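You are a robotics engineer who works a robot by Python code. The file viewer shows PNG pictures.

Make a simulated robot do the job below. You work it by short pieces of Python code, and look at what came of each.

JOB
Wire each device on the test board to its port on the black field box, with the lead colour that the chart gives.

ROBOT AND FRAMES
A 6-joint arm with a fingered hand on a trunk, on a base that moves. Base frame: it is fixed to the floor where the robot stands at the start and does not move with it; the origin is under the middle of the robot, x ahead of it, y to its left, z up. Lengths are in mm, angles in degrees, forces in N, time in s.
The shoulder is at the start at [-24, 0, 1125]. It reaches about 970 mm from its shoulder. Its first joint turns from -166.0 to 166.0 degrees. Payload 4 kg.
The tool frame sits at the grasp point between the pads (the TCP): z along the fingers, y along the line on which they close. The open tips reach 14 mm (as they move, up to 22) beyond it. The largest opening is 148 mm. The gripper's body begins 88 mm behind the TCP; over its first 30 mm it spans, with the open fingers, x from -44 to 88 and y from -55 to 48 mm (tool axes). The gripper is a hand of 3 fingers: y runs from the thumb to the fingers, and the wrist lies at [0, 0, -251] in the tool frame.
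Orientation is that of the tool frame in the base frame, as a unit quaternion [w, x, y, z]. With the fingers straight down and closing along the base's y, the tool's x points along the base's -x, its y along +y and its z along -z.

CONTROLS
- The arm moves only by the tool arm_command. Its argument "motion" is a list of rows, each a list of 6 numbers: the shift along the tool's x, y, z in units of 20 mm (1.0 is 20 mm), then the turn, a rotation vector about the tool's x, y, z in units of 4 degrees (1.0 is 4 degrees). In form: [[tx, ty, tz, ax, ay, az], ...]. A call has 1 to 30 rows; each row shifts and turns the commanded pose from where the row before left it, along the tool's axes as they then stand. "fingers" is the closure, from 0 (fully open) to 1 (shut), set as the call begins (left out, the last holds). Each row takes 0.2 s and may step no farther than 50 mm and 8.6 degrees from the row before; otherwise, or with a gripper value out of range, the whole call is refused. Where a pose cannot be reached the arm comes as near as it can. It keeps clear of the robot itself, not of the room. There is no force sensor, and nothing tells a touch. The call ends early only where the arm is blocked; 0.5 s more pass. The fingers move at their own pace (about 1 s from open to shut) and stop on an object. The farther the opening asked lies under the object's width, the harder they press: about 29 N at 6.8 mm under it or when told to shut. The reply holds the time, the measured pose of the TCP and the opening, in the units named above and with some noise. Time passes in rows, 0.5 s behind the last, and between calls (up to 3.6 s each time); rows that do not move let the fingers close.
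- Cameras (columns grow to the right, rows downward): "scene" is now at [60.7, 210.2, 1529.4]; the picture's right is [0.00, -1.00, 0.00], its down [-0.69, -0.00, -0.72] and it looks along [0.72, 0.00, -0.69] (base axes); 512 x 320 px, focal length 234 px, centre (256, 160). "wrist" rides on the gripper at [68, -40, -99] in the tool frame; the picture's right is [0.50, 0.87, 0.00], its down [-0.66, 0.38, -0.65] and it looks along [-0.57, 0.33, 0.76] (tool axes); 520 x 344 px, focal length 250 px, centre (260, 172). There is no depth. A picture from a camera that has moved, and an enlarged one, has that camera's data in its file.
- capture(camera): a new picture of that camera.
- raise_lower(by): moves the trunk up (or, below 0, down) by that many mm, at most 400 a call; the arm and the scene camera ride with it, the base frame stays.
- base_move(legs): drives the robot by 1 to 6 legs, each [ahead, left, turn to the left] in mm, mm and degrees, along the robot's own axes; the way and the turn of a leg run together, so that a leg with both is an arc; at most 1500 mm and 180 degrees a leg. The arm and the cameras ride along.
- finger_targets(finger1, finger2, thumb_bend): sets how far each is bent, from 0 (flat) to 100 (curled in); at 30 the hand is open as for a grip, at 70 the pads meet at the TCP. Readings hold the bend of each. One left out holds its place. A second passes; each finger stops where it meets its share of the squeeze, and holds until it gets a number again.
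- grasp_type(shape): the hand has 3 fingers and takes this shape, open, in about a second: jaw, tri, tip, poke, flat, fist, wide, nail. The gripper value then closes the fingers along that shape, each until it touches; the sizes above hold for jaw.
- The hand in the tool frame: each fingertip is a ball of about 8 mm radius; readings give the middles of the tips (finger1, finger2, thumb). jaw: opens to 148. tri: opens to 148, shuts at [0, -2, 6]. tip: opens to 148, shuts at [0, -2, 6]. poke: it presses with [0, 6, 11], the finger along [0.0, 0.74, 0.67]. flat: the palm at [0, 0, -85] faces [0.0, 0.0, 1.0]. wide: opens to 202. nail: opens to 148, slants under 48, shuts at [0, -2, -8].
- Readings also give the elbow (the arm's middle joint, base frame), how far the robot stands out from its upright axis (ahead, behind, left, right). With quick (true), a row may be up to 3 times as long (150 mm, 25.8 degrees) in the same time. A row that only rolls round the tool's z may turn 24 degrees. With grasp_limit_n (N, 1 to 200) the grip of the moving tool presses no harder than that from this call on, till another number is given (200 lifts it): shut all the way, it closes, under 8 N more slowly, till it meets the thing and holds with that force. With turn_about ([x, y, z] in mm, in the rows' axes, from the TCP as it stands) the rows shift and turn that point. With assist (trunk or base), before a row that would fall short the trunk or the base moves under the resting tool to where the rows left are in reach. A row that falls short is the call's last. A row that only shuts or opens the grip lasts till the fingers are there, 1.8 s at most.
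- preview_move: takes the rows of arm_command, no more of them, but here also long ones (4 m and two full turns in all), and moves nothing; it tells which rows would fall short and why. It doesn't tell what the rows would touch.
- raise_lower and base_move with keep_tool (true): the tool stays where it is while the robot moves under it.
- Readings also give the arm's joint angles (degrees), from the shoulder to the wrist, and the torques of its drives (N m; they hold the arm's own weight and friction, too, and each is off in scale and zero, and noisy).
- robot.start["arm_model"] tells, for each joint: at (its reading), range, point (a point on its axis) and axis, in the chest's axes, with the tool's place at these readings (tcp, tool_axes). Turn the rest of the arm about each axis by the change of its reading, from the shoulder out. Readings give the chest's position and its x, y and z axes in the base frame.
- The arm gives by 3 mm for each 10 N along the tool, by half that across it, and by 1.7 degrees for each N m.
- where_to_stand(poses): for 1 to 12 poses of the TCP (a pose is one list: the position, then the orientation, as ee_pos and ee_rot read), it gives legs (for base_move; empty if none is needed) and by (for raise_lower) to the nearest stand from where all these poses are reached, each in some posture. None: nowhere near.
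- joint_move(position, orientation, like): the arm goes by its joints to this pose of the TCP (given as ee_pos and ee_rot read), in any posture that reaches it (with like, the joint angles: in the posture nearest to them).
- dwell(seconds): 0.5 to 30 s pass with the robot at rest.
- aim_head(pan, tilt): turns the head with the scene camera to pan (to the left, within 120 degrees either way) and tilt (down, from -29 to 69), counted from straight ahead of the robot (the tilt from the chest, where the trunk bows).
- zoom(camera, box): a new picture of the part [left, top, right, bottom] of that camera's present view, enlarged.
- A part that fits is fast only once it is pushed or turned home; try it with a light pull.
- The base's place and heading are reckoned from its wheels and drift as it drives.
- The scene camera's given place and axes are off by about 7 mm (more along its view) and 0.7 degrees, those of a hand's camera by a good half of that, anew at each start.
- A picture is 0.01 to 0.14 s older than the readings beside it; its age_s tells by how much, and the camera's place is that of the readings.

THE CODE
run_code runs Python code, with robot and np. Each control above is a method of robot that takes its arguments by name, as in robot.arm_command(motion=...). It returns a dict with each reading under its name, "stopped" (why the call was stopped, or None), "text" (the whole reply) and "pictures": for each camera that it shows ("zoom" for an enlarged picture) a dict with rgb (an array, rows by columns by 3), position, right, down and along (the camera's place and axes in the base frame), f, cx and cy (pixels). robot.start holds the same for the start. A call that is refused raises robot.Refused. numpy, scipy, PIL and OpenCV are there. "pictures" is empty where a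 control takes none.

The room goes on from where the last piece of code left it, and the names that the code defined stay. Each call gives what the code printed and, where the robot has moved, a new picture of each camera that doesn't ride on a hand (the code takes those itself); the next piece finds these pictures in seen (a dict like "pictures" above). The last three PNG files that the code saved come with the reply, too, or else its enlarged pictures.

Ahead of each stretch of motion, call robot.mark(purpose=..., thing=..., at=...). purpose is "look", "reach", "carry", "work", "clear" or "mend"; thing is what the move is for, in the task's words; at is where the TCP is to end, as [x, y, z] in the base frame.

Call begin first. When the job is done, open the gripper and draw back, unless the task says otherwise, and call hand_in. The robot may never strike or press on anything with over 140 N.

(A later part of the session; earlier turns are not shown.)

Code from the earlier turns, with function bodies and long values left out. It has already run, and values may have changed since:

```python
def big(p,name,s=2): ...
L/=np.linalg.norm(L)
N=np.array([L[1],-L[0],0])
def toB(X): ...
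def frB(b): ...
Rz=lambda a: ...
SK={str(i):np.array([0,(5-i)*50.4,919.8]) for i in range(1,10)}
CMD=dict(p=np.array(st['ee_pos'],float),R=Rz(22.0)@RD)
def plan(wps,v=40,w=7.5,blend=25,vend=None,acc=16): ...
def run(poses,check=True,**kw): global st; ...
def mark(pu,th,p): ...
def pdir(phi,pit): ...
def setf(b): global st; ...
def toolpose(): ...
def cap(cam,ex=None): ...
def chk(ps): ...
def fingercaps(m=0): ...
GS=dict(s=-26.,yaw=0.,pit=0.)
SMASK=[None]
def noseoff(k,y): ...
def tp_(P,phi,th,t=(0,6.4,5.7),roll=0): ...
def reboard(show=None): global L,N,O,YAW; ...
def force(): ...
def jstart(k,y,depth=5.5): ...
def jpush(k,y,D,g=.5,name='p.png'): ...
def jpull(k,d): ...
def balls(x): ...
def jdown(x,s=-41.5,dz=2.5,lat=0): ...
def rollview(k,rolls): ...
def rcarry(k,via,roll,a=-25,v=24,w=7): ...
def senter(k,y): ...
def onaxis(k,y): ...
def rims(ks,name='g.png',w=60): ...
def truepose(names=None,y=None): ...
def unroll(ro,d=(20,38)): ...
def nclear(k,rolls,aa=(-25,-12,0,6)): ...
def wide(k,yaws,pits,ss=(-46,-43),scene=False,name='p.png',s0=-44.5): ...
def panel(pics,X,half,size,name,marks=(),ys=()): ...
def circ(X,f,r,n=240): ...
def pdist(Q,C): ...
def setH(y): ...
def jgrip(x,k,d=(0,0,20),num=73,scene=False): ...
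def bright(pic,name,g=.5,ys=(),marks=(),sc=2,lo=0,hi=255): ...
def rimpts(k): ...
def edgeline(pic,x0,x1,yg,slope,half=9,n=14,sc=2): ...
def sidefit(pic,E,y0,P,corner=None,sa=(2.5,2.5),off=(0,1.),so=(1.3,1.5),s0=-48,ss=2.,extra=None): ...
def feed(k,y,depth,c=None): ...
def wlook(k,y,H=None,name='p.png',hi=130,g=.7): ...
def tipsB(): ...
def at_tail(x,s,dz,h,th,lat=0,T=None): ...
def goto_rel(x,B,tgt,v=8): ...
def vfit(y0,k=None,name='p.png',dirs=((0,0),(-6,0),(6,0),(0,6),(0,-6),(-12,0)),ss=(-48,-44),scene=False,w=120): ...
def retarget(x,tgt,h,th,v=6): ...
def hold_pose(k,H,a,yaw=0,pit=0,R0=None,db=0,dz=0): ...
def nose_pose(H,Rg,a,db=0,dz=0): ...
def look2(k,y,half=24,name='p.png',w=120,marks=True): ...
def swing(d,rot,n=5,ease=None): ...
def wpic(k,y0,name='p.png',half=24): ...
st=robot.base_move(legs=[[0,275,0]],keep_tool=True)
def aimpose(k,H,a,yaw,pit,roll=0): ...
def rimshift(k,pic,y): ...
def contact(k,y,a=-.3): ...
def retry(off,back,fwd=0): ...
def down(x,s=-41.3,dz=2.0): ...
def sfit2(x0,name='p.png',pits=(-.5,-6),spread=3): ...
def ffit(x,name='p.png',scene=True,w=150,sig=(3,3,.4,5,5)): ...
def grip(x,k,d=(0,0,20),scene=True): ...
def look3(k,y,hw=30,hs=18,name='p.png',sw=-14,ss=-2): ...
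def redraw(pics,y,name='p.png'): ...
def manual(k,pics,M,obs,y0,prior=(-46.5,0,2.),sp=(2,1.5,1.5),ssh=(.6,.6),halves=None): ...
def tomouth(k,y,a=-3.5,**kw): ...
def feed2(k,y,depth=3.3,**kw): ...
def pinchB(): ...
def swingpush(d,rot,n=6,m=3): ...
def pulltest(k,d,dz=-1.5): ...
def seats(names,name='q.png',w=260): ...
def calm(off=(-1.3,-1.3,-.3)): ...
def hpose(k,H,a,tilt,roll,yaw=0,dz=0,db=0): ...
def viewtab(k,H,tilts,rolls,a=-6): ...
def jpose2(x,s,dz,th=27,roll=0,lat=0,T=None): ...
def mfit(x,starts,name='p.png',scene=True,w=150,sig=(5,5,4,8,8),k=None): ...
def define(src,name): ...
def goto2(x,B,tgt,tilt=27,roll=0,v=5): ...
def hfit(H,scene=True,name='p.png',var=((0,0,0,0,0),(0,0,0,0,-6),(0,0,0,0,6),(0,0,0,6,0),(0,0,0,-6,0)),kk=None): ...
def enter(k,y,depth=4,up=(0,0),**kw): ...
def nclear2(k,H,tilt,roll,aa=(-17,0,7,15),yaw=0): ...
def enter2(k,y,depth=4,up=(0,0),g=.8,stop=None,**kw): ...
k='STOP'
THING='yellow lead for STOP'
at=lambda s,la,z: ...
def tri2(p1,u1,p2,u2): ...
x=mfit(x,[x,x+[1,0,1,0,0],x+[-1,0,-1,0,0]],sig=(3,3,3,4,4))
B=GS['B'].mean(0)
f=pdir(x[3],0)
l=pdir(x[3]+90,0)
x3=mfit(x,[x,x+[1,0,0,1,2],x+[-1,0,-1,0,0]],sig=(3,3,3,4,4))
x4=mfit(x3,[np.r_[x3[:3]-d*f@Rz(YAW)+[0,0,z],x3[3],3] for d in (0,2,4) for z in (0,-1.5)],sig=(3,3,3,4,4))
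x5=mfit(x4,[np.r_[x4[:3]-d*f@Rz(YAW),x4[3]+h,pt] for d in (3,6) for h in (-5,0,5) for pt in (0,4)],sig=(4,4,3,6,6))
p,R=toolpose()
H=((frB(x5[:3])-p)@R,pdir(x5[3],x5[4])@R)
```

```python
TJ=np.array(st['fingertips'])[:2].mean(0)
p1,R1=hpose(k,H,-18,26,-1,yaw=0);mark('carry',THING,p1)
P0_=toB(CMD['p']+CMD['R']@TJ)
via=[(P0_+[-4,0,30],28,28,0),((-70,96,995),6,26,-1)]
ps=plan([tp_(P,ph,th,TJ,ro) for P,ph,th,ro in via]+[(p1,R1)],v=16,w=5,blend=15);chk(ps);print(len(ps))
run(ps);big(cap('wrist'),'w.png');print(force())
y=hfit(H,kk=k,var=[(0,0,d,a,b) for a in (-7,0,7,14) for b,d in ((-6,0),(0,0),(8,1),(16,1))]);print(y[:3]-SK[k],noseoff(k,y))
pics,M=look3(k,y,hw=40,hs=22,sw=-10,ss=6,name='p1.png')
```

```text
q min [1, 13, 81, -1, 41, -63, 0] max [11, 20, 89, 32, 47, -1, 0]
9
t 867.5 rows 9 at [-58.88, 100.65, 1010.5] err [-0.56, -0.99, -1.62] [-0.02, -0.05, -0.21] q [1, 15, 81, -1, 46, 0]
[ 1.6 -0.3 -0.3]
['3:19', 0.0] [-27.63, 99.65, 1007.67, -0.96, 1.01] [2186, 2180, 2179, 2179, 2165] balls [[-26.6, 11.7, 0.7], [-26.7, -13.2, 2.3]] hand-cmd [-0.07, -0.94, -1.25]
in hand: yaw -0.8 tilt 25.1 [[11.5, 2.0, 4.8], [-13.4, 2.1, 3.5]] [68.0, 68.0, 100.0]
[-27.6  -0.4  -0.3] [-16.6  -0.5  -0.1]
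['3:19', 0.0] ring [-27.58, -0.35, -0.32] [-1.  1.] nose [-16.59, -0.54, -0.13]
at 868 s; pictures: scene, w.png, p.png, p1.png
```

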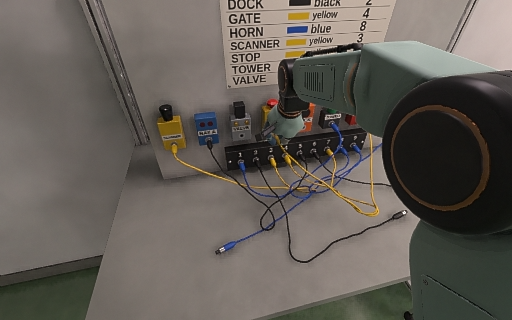

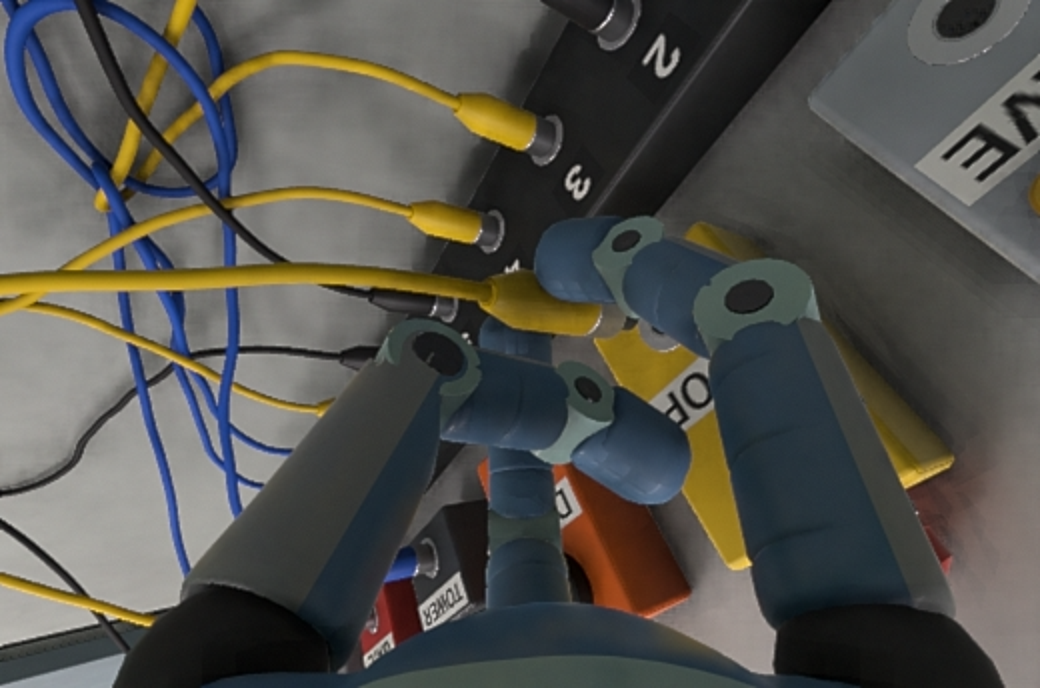

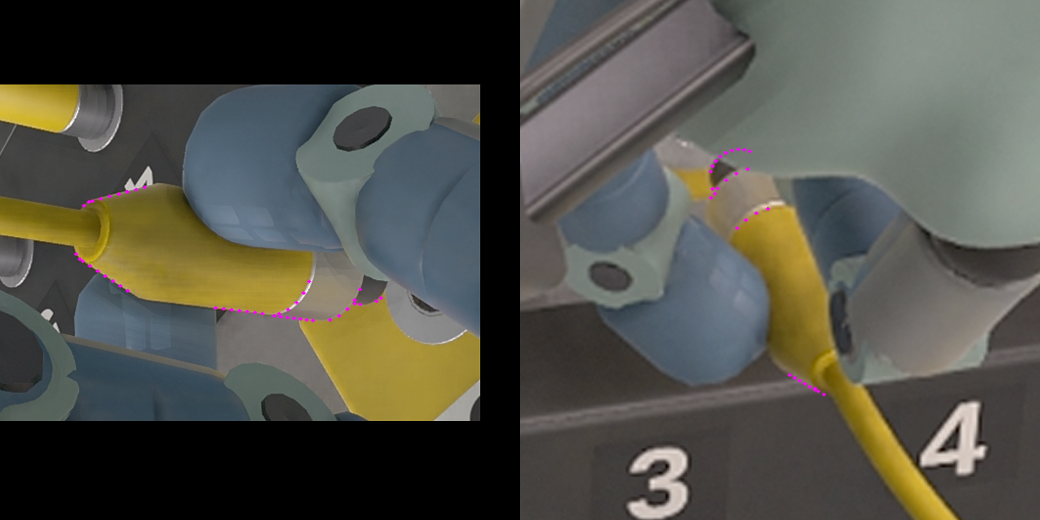

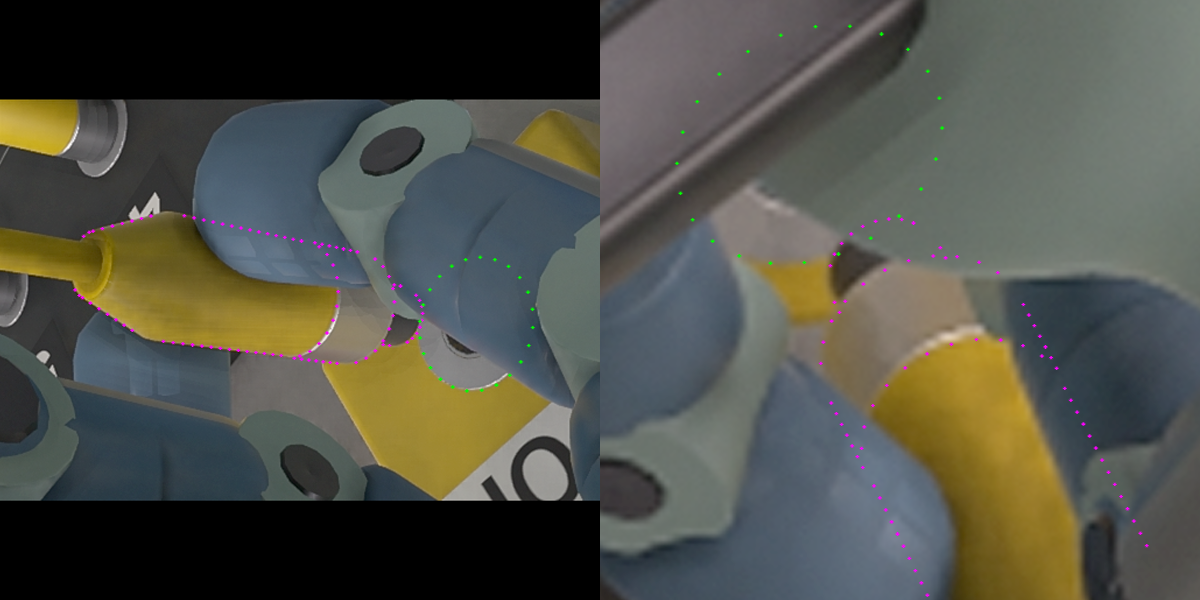

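```python
y,pics,M=enter2(k,y,4.5,(0,.4),g=.8,hw=36,hs=22,sw=-12,ss=-4)
```

```text
t 869.3 rows 5 at [-38.41, 100.1, 1013.0] err [-1.09, -1.02, -0.48] [0.14, -0.11, -0.43] q [1, 19, 74, 0, 50, -2]
[[12.9, 1.0, 5.0], [-14.0, 0.9, 4.3], [0.3, 28.0, -38.6]] [69.0, 69.0, 100.0] F [ 2.7 -0.1  1.7]
['3:21', 'DOCK:37', 0.03] ring [-7.06, -0.33, 0.62] [-0.3  0.2] nose [3.94, -0.39, 0.65]
at 869 s; pictures: scene, p.png
```

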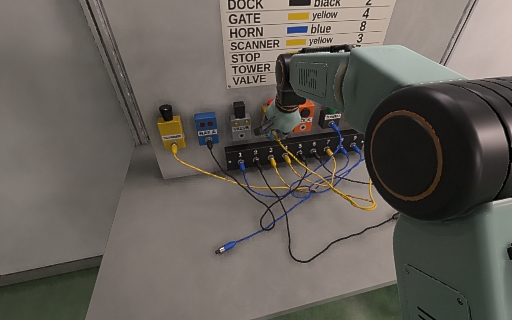

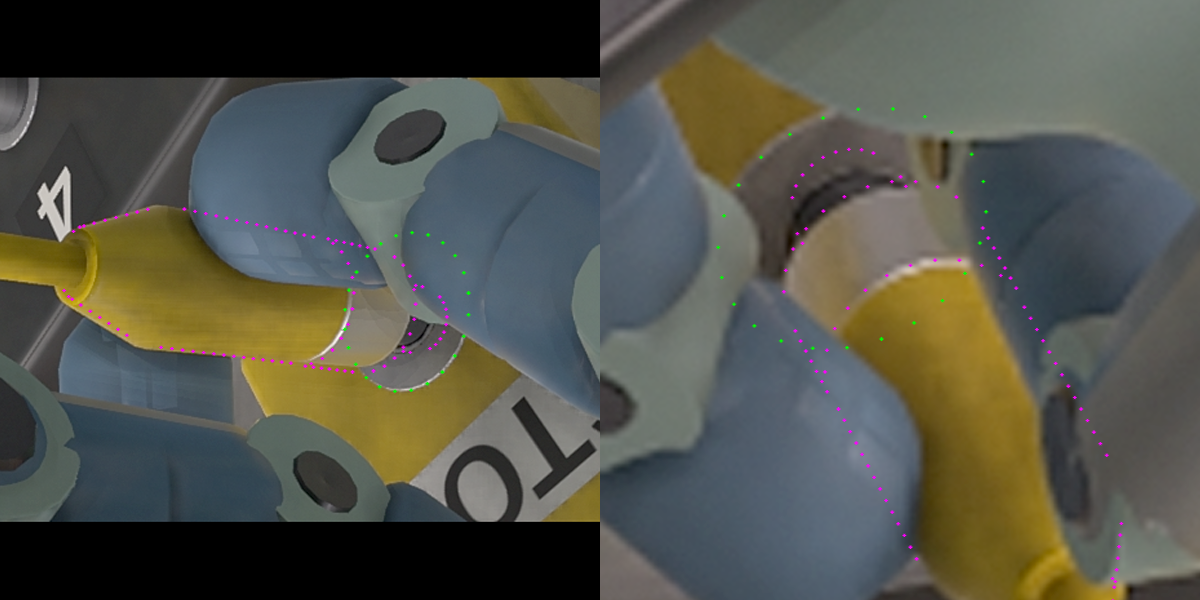

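```python
swingpush((17,0,1.0),(0,3,0),n=5,m=4);print(pinchB())
y0=np.r_[SK[k]+[-.3,0,0],0,0];pics,M=look3(k,y0,hw=36,hs=24,sw=-14,ss=-12)
print('front',max(max(toB(c[0])[0],toB(c[1])[0])+c[2] for c in fingercaps(0)))
```

```text
t 870.7 rows 5 at [-21.92, 100.39, 1015.7] err [-1.87, -0.83, 1.27] [-0.08, 0.42, -0.43] q [1, 20, 73, 0, 48, -1]
[[10.9, -0.9, 4.0], [-11.8, -0.7, 3.6], [0.3, 28.0, -38.6]] [70.0, 70.0, 100.0] F [ 4.7 -0.4 -1.6]
[-21.7   0.1   4.4]
['3:24', 'DOCK:46', 0.01] ring [-0.3, 0.0, 0.0] [0. 0.] nose [10.7, 0.0, 0.0]
front -2.5996120737173634
at 871 s; pictures: scene, p.png
```

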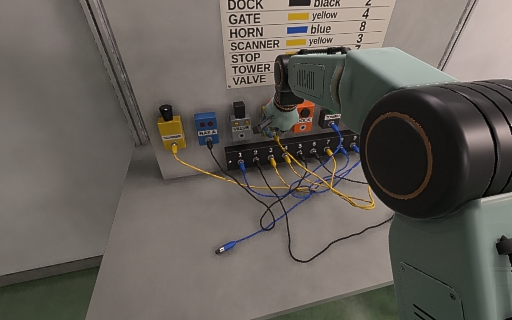

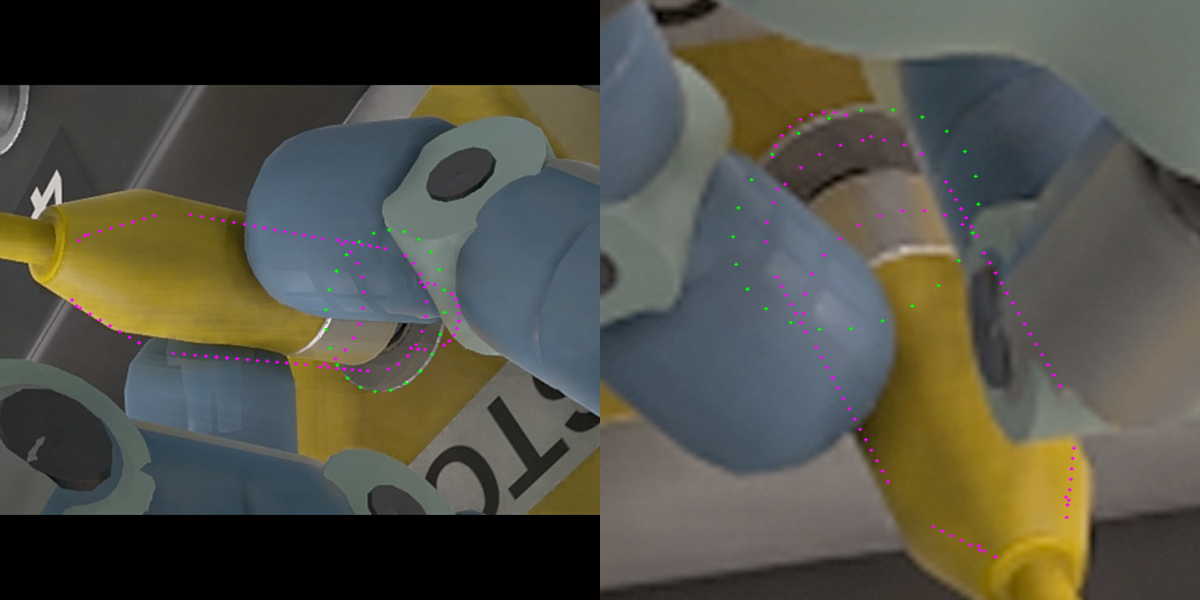

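```python
p0=CMD['p'].copy();R0=CMD['R']
run([(p0-5*N,R0)]);print(force())
setf([64,64,None]);print(force(),pinchB())
y0=np.r_[SK[k]+[-4.7,0,-.6],0,4];pics,M=look3(k,y0,hw=36,hs=28,sw=-16,ss=-20)
SMASK[0]=k
y=mfit(y0,[y0,y0+[0,-.5,0,3,0],y0+[1,0,0,2,2]],sig=(2,2,2,5,5),name='p0.png');SMASK[0]=None
print(y[:3]-SK[k],noseoff(k,y),toB(frB(y[:3])-30*pdir(*y[3:5]))-SK[k])
```

```text
t 871.3 rows 1 at [-25.03, 99.91, 1013.4] err [0.25, -1.2, -0.39] [-0.05, 0.25, -0.35] q [1, 19, 74, 0, 47, -1]
[ 0.9 -0.9 -1.5]
bend [64.0, 64.0, 100.0] tips [[16.7, 9.4, 5.4], [-16.2, 9.3, 4.8], [-0.1, 29.5, -37.7]] 
[-1.2 -0.4  1.5] [-14.2   0.4   5.7]
['3:19', 'DOCK:59', 0.03] ring [-4.7, 0.0, -0.6] [0. 4.] nose [6.27, 0.0, 0.17]
['3:19', 'DOCK:59', 0.03] [-3.57, 100.31, 1007.61, 2.73, 5.55] [3498, 3496, 3484] balls [[-9.2, 17.0, 6.4], [-10.8, -15.8, 7.8]] hand-cmd [0.09, -1.22, -0.88]
[-3.5  0.3 -0.4] [7.4 0.8 0.7] [-33.3  -1.1  -3.3]
at 872 s; pictures: scene, p.png, p0.png
```

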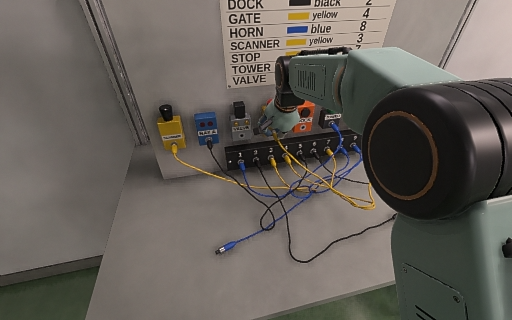

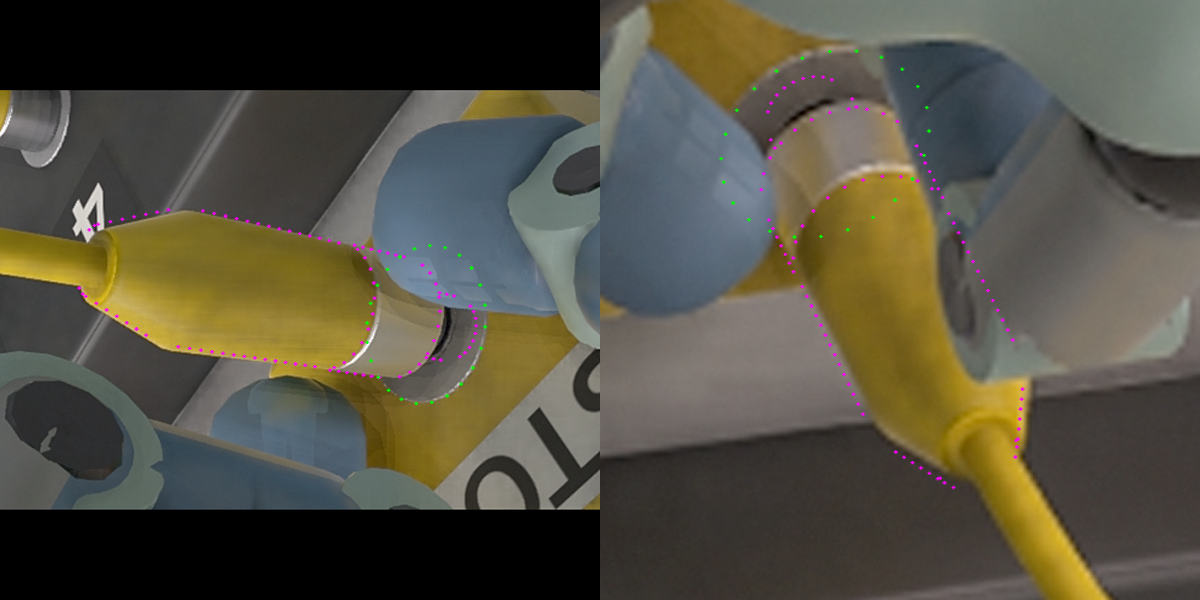

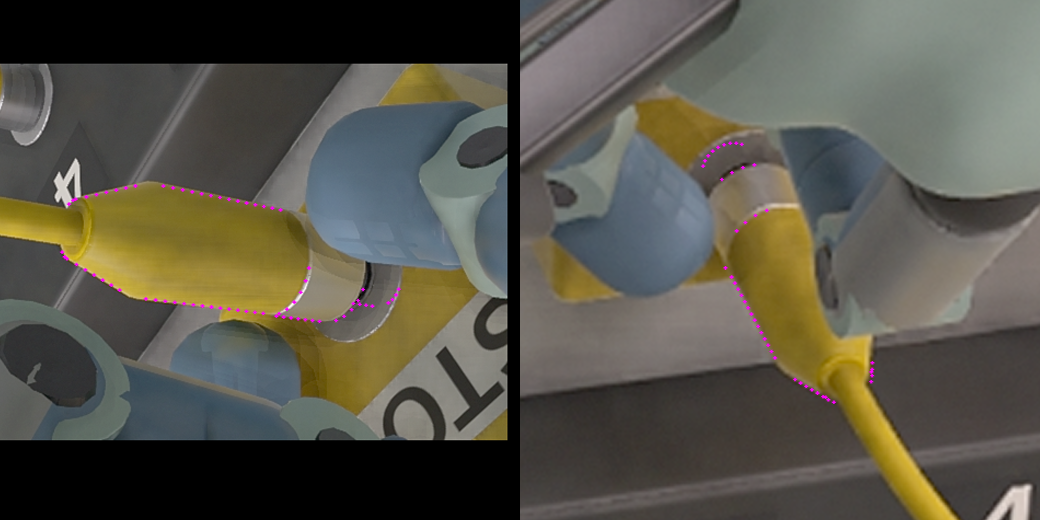

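```python
B=GS['B'].mean(0);f=pdir(*y[3:5]);l=pdir(y[3]+90,0);d=np.stack([f,l,np.cross(f,l)],1)@(np.array([-28.5,0,-.2])-B);print(d@Rz(YAW))
run(plan([(CMD['p']+(d@N)*N*.6,CMD['R']),(CMD['p']+d,CMD['R'])],v=8,blend=4));GS['tq']=np.array(st['joint torques'])
setf([66.5,66.5,None]);print(force(),pinchB())
run([(CMD['p']+3.5*N+1*L+[0,0,2.8],CMD['R'])]);print(force(),pinchB())
SMASK[0]=k
y=mfit(np.r_[SK[k]+[-4,0,0],0,0],[np.r_[SK[k]+[-4,0,0],0,0],np.r_[SK[k]+[-4,0,-.4],1,3]],sig=(1.5,1,1,5,5));SMASK[0]=None
print(y[:3]-SK[k],noseoff(k,y),toB(frB(y[:3])-30*pdir(*y[3:5]))-SK[k])
```

```text
[-17.7  -1.4  -9.1]
t 873.5 rows 3 at [-43.32, 100.24, 1004.4] err [-0.36, -0.1, -1.27] [-0.08, 0.21, -0.35] q [1, 16, 80, 0, 44, -2]
bend [66.0, 66.0, 100.0] tips [[13.5, 8.6, 4.8], [-13.9, 6.9, 6.0], [-0.2, 29.3, -38.4]] 
[-0.8 -0.4  0.4] [-32.5  -1.   -4.8]
t 875.0 rows 1 at [-38.88, 99.21, 1007.3] err [0.67, -1.54, -1.21] [-0.09, 0.28, -0.47] q [1, 17, 79, 0, 44, -2]
[ 1.6 -0.3  1.6] [-31.5  -1.4  -3.1]
['3:24', 'DOCK:53', 0.03] [-5.14, 101.07, 1009.1, 6.2, -0.08] [1279, 1210] balls [[-25.1, 13.3, -4.5], [-27.9, -12.4, -4.0]] hand-cmd [-0.07, -1.44, -1.39]
[-5.1  1.1  1.1] [5.8 2.2 1.1] [-34.9  -2.2   1.1]
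at 875 s; pictures: scene, p.png
```

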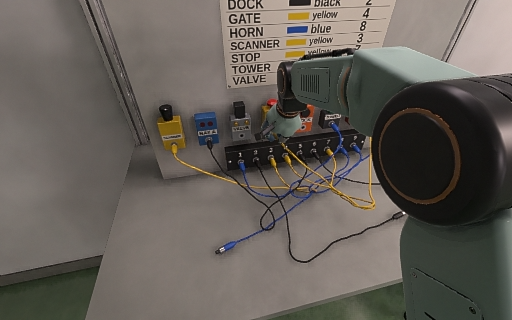

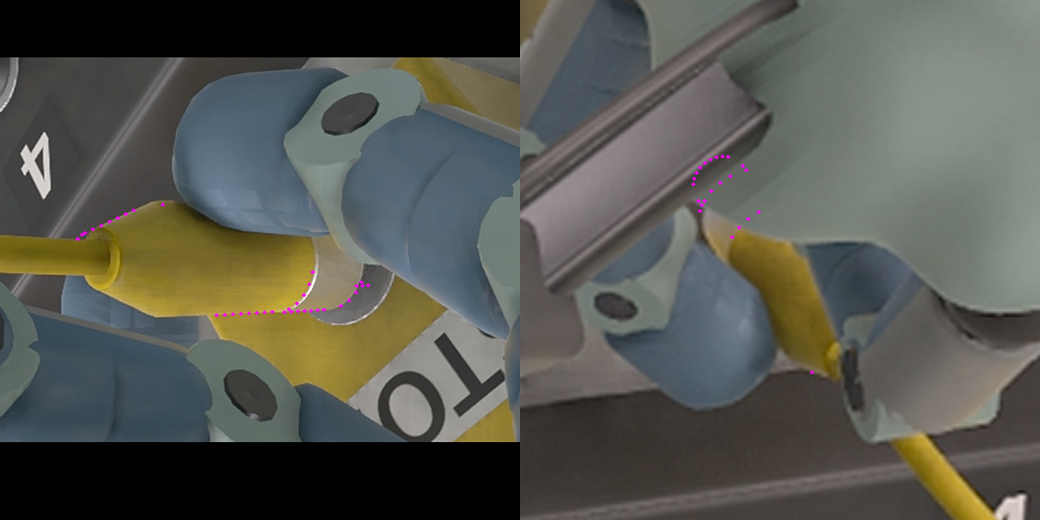

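```python
run([(CMD['p']+1.5*N+1.6*L+[0,0,.8],CMD['R'])]);setf([100,100,None]);print(force(),pinchB())
swingpush((17,0,.5),(0,3,0),n=4,m=3);print(pinchB())
y0=np.r_[SK[k]+[-.3,0,0],0,0];pics,M=look3(k,y0,hw=36,hs=24,sw=-14,ss=-16)
print('front',max(max(toB(c[0])[0],toB(c[1])[0])+c[2] for c in fingercaps(0)))
```

```text
t 875.6 rows 1 at [-37.13, 101.96, 1007.2] err [0.98, -0.68, -1.73] [-0.01, 0.26, -0.41] q [1, 17, 79, 0, 44, -1]
bend [71.0, 70.0, 100.0] tips [[9.4, 2.1, 3.2], [-10.6, 2.2, 3.7], [0.3, 28.4, -39.7]] 
[-2.6  0.2  3.4] [-33.    0.4  -3.5]
t 877.7 rows 4 at [-23.97, 101.75, 1003.0] err [-2.46, -1.17, -6.15] [0.18, 0.43, -0.4] q [1, 18, 79, 0, 41, -1]
[[7.6, -4.1, 0.1], [-8.3, -5.1, 0.0], [0.3, 28.4, -39.7]] [73.0, 73.0, 100.0] F [ 8.6 -0.1 10.1]
[-27.8   0.4  -5.9]
['3:23', '4:23', 'DOCK:70', 0.06] ring [-0.3, 0.0, 0.0] [0. 0.] nose [10.7, 0.0, 0.0]
front -7.2325474018342994
at 878 s; pictures: scene, p.png
```

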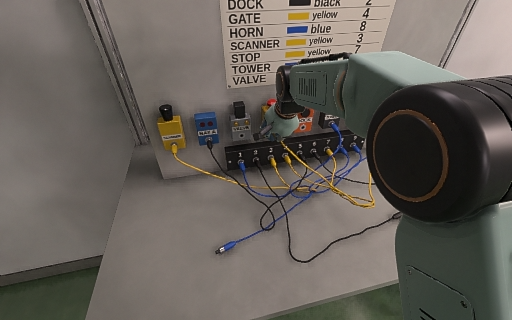

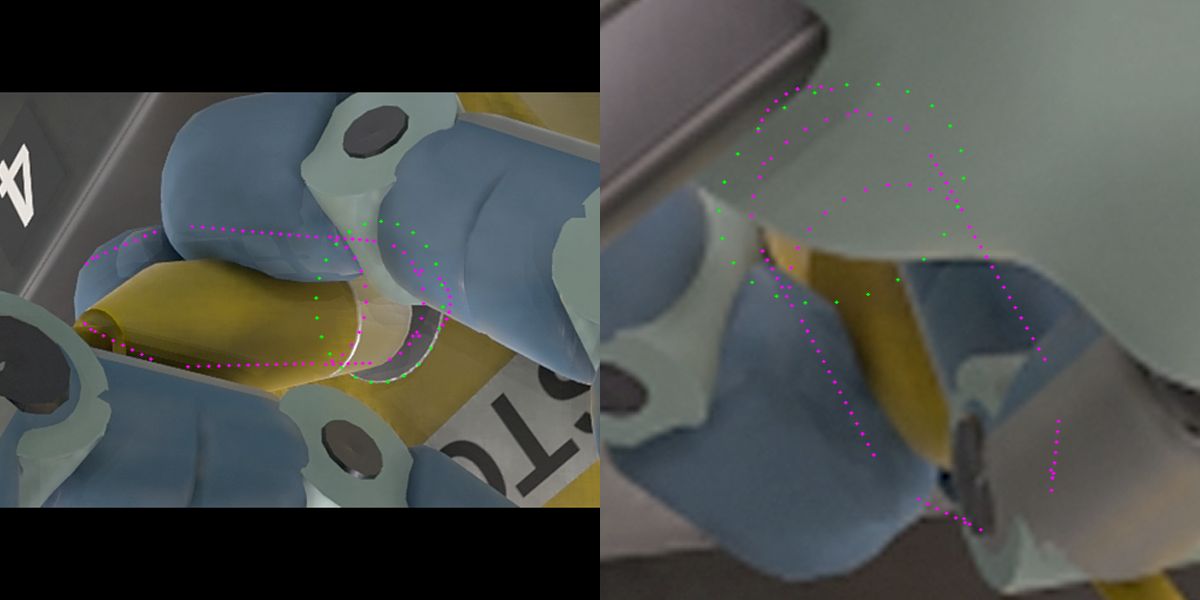

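```python
p0=CMD['p'].copy();R0=CMD['R']
run([(p0-7*N+[0,0,-4],R0)]);print(force())
setf([64,64,None]);print(force(),pinchB())
y0=np.r_[SK[k]+[-2.5,0,0],0,0];pics,M=look3(k,y0,hw=36,hs=28,sw=-16,ss=-20)
SMASK[0]=k
y=mfit(y0,[y0,y0+[0,-.5,0,3,-3],y0+[1,0,0,2,2],y0+[0,0,0,3,-6]],sig=(1.5,.6,.6,5,5),name='p0.png');SMASK[0]=None
print(y[:3]-SK[k],noseoff(k,y),toB(frB(y[:3])-30*pdir(*y[3:5]))-SK[k])
```

```text
t 878.1 rows 1 at [-27.31, 100.93, 1001.6] err [1.07, -1.14, -3.53] [0.24, 0.08, -0.43] q [1, 17, 81, 0, 39, -1]
[ 0.7 -0.1  4.9]
bend [64.0, 64.0, 100.0] tips [[18.0, 8.7, 5.6], [-17.1, 8.5, 5.9], [0.1, 27.8, -40.6]] 
[ 0.2 -0.1  0.2] [-17.5   1.1  -4.5]
['3:22', '4:21', 'DOCK:65', 0.03] ring [-2.5, 0.0, 0.0] [0. 0.] nose [8.5, 0.0, 0.0]
['3:21', '4:22', 'DOCK:64', 0.03] [-4.3, 99.59, 1007.97, 4.03, 0.15] [2454, 2453, 2453, 2450] balls [[-12.0, 19.9, -4.5], [-14.3, -15.1, -4.3]] hand-cmd [-0.18, -1.88, -1.58]
[-4.3 -0.4 -0. ] [ 6.7  0.4 -0. ] [-34.2  -2.5  -0.1]
at 879 s; pictures: scene, p.png, p0.png
```

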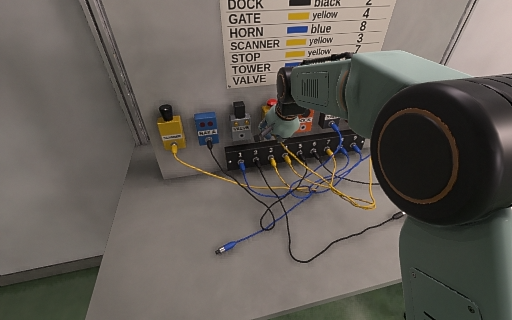

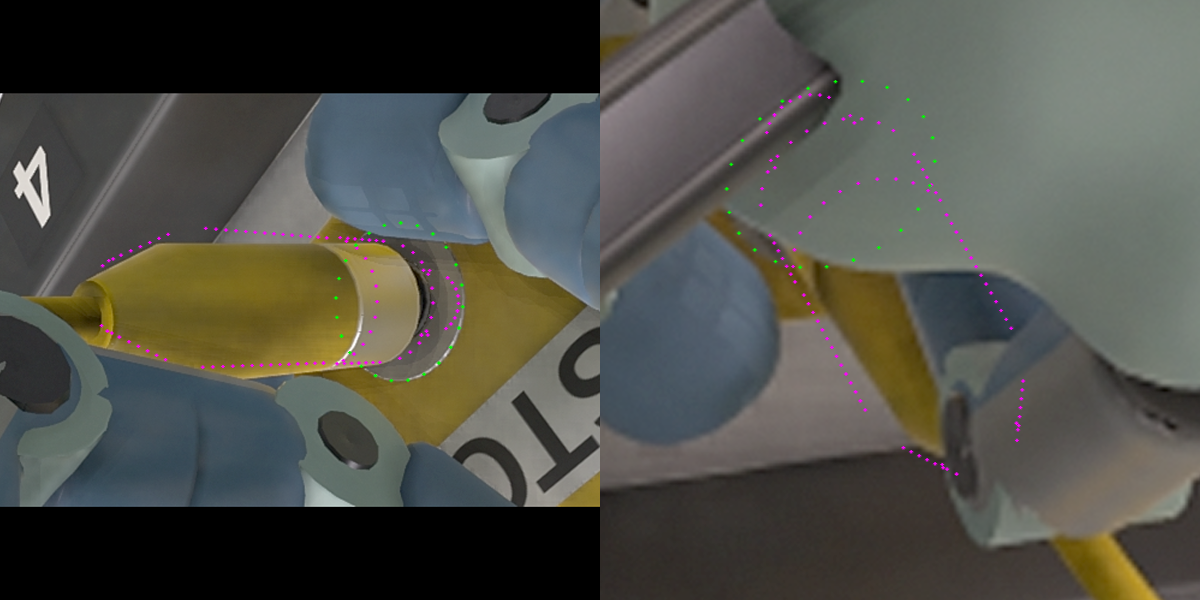

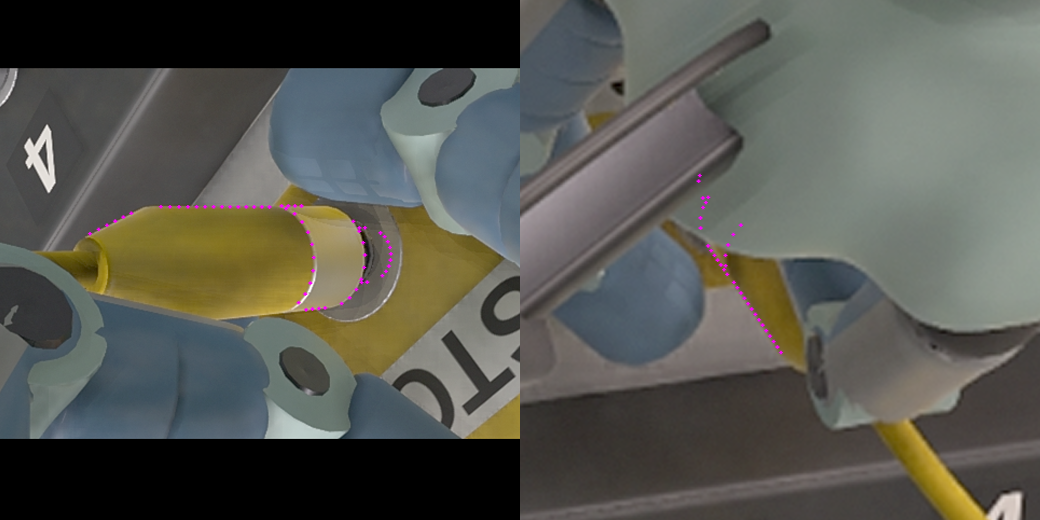

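```python
B=GS['B'].mean(0);f=pdir(*y[3:5]);l=pdir(y[3]+90,0);d=np.stack([f,l,np.cross(f,l)],1)@(np.array([-36.8,0,1.0])-B);print(d@Rz(YAW))
run(plan([(CMD['p']+(d@N)*N*.25+(d@L)*L*.6+[0,0,d[2]*.9],CMD['R']),(CMD['p']+d,CMD['R'])],v=8,blend=4));GS['tq']=np.array(st['joint torques'])
SMASK[0]=k
y1=mfit(y,[y,y+[0,0,0,1,2],y+[0,0,0,-1,-2]],sig=(1,.4,.4,3,3));SMASK[0]=None
print(y1[:3]-SK[k],noseoff(k,y1),pinchB(),st['fingertips'])
pics,M=look3(k,y,hw=36,hs=28,sw=-22,ss=-30,name='p1.png')
```

```text
[-23.4  -4.1   5.4]
t 880.5 rows 4 at [-50.93, 97.9, 1008.7] err [0.36, -0.83, -2.0] [0.2, -0.02, -0.38] q [2, 13, 86, 1, 38, -2]
['3:22', 0.01] [-5.14, 99.58, 1007.99, 3.08, -0.92] [1988, 1986, 1984] balls [[-34.4, 15.4, -0.6], [-35.0, -17.2, 0.3]] hand-cmd [-0.08, -1.68, -2.02]
[-5.1 -0.4 -0. ] [ 5.9  0.2 -0.2] [-39.7  -3.1   0.4] [[16.4, 9.0, 6.3], [-16.2, 10.1, 6.5], [-0.4, 28.7, -38.3]]
['3:22', 0.01] ring [-4.25, -0.42, -0.03] [4.  0.2] nose [6.72, 0.36, -0.0]
at 881 s; pictures: scene, p.png, p1.png
```

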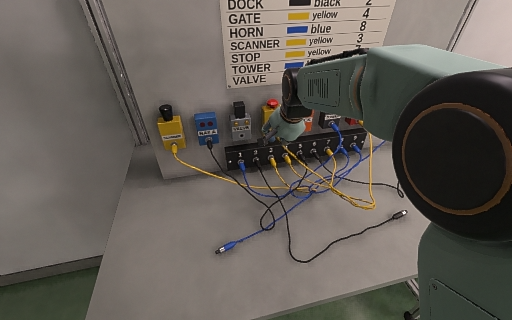

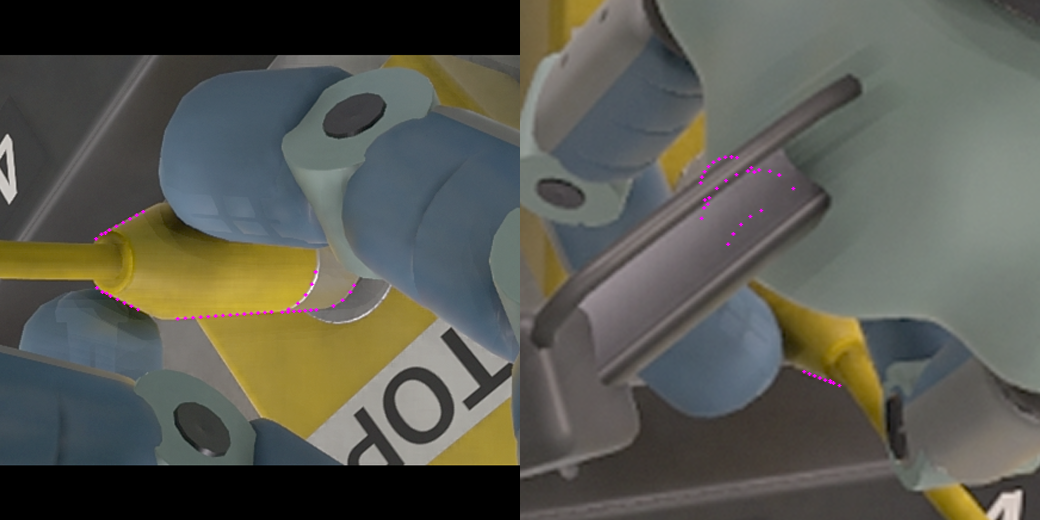

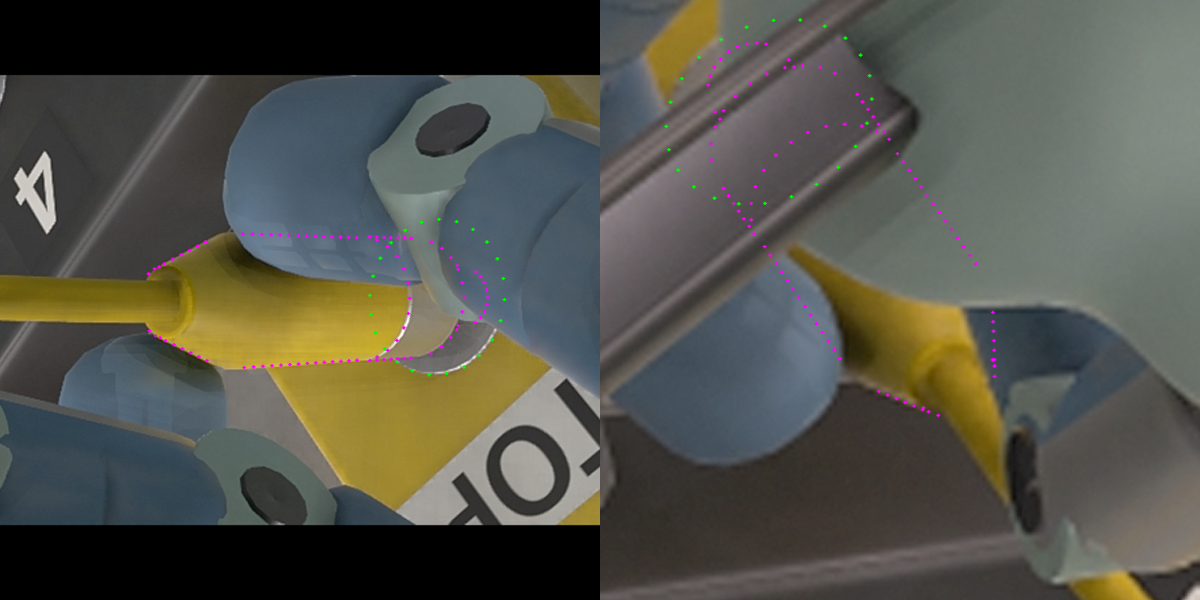

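```python
run([(CMD['p']-1.2*N+[0,0,.4],CMD['R'])])
setf([67.5,67.5,None]);print(force(),pinchB())
SMASK[0]=k
y1=mfit(y,[y,y+[0,0,0,1,2],y+[0,0,0,-1,4]],sig=(1,.4,.4,3,3));SMASK[0]=None
print(y1[:3]-SK[k],noseoff(k,y1),pinchB(),st['fingertips'])
pics,M=look3(k,y,hw=36,hs=28,sw=-22,ss=-30,name='p1.png')
```

```text
t 881.0 rows 1 at [-52.34, 95.99, 1008.4] err [0.44, -2.31, -2.16] [0.15, 0.06, -0.34] q [2, 13, 86, 1, 38, -2]
bend [67.0, 67.0, 100.0] tips [[12.0, 5.6, 6.2], [-11.0, 6.5, 5.7], [-0.4, 28.7, -38.3]] 
[-0.1 -0.9  0.4] [-43.5  -3.4  -1.1]
['3:22', 0.0] [-5.68, 99.59, 1007.67, 3.95, 0.04] [1093, 1090, 1089] balls [[-37.5, 11.2, -1.3], [-38.4, -11.8, -0.1]] hand-cmd [0.6, -2.27, -2.42]
[-5.6 -0.4 -0.3] [ 5.3  0.3 -0.3] [-43.5  -3.4  -1.1] [[12.0, 5.6, 6.2], [-11.0, 6.5, 5.7], [-0.4, 28.7, -38.3]]
['3:22', 0.0] ring [-4.25, -0.42, -0.03] [4.  0.2] nose [6.72, 0.36, -0.0]
at 882 s; pictures: scene, p.png, p1.png
```

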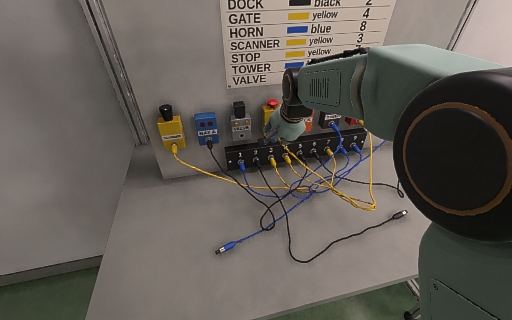

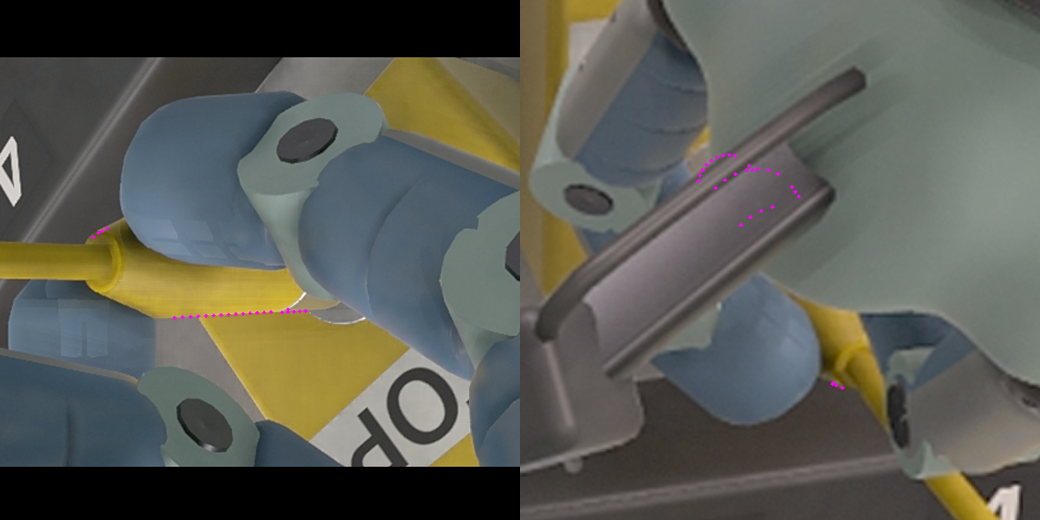

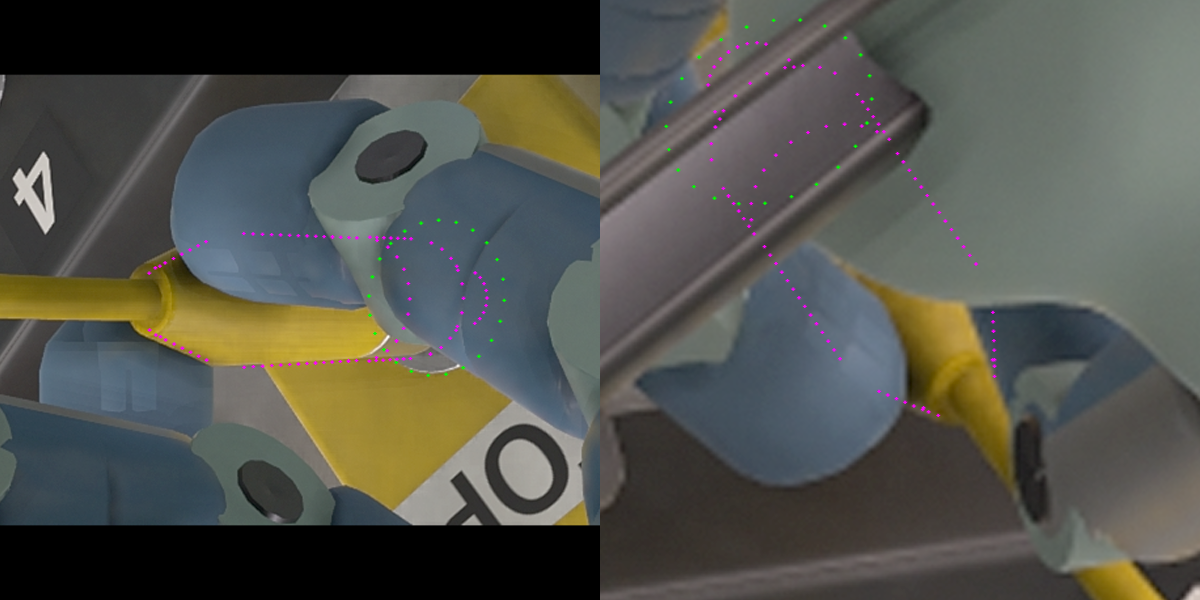

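```python
p0=CMD['p'].copy();R0=CMD['R']
run([(p0+2.5*N+2.4*L+[0,0,.5],R0),(p0+6.5*N+3.3*L+[0,0,.8],R0)]);print(force(),pinchB(),st['fingertips'])
setf([100,100,None]);print(force(),pinchB())
y=np.r_[SK[k]+[-4.3,0,0],0,0];pics,M=look3(k,y,hw=36,hs=28,sw=-22,ss=-30)
```

```text
t 883.2 rows 2 at [-45.55, 100.59, 1009.9] err [1.2, -1.09, -2.0] [0.2, 0.12, -0.45] q [1, 14, 84, 0, 39, -2]
[1.9 1.  1. ] [-33.4   0.1  -0.4] [[13.8, 7.2, 8.2], [-13.6, 10.9, 9.6], [-0.4, 28.7, -38.3]]
bend [66.0, 64.0, 100.0] tips [[13.2, 6.4, 8.1], [-13.6, 10.9, 9.6], [-0.1, 27.6, -38.7]] 
[-3.6  0.8  0.5] [-32.1  -0.4  -0.6]
['3:24', 'DOCK:60', 0.03] ring [-4.3, 0.0, 0.0] [0. 0.] nose [6.7, 0.0, 0.0]
at 884 s; pictures: scene, p.png
```

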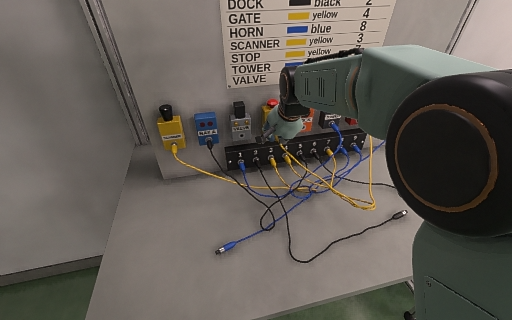

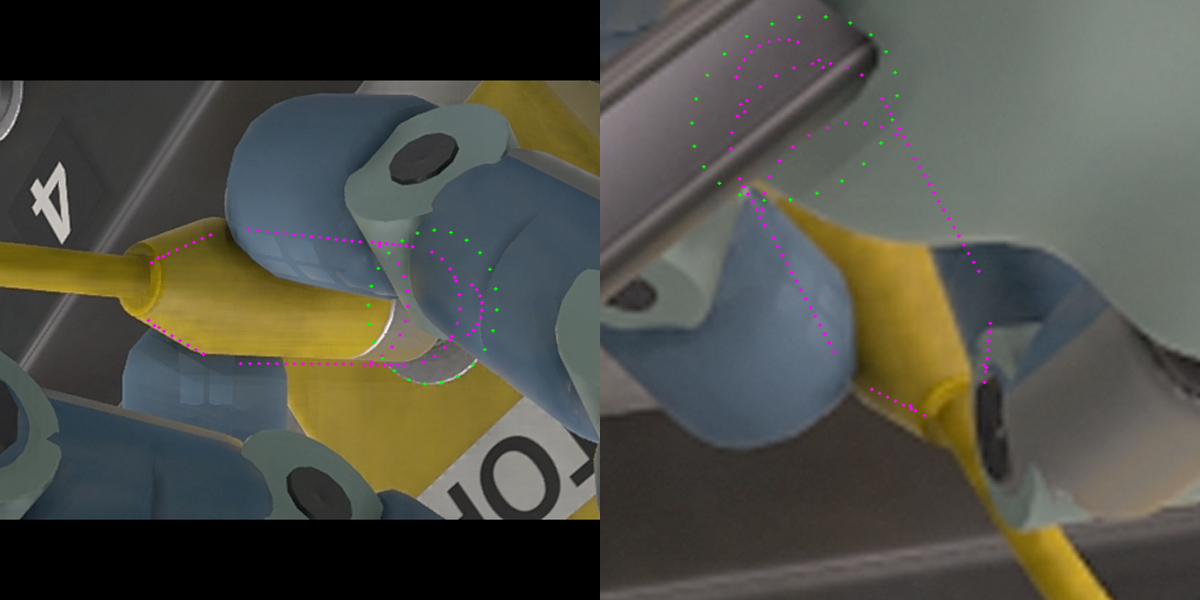

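```python
swingpush((9,0,.6),(0,0,0),n=3,m=2);print(pinchB())
y0=np.r_[SK[k]+[-.3,0,0],0,0];pics,M=look3(k,y0,hw=36,hs=28,sw=-18,ss=-26)
```

```text
t 885.2 rows 3 at [-38.81, 98.32, 1013.1] err [-1.59, -2.79, 0.06] [0.15, 0.12, -0.4] q [1, 15, 82, 0, 40, -2]
[[12.6, 1.3, 7.2], [-14.1, 4.9, 7.6], [-0.1, 27.6, -38.7]] [68.0, 66.0, 100.0] F [ 5.5  1.2 -0.1]
[-32.3  -1.   -0.1]
['3:22', 'DOCK:57', 0.01] ring [-0.3, 0.0, 0.0] [0. 0.] nose [10.7, 0.0, 0.0]
at 885 s; pictures: scene, p.png
```

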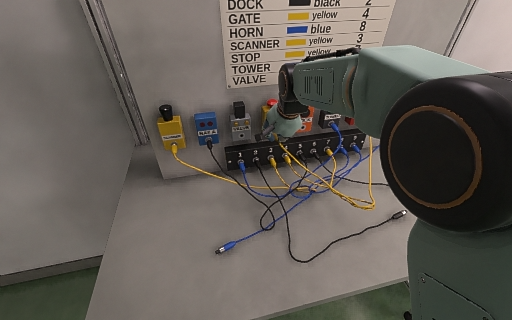

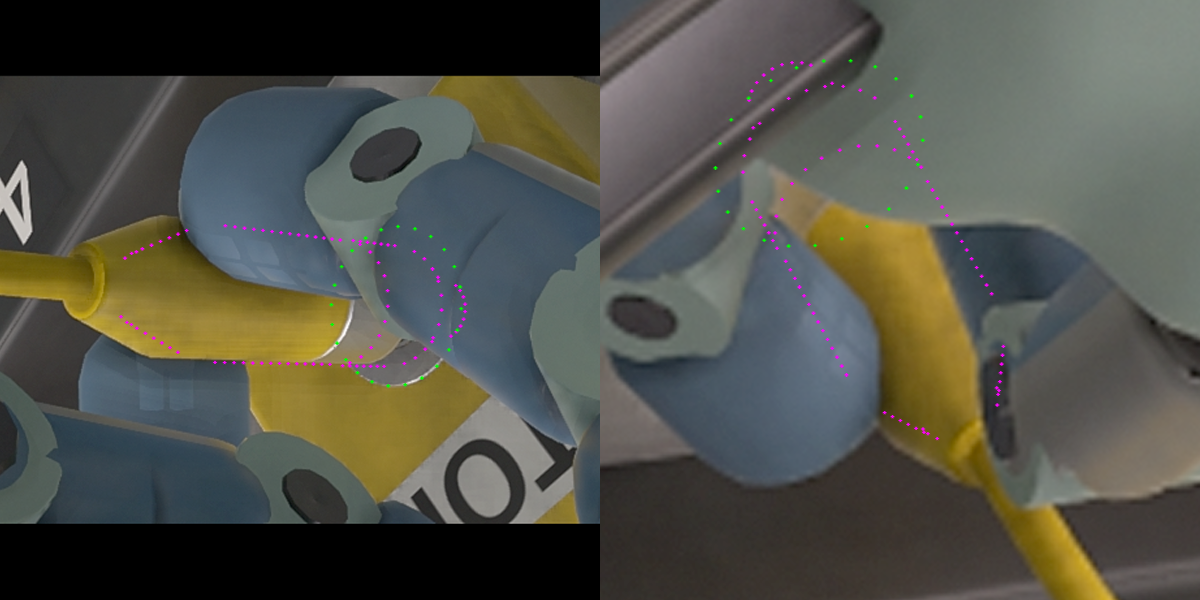

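```python
swingpush((9,1.3,.3),(0,0,0),n=3,m=2);print(pinchB())
pics,M=look3(k,y0,hw=36,hs=28,sw=-18,ss=-22)
print('front',max(max(toB(c[0])[0],toB(c[1])[0])+c[2] for c in fingercaps(0)))
```

```text
t 886.3 rows 3 at [-29.26, 101.71, 1011.3] err [-0.94, -1.01, -1.86] [0.17, 0.14, -0.48] q [1, 17, 80, 0, 41, -1]
[[8.8, 1.7, 6.1], [-9.3, 3.6, 5.9], [-0.1, 27.6, -38.7]] [70.0, 69.0, 100.0] F [2.6 1.2 1.8]
[-23.6   0.7   0.1]
['3:20', '4:23', 'DOCK:63', 0.04] ring [-0.3, 0.0, 0.0] [0. 0.] nose [10.7, 0.0, 0.0]
front -11.845005347611341
at 886 s; pictures: scene, p.png
```

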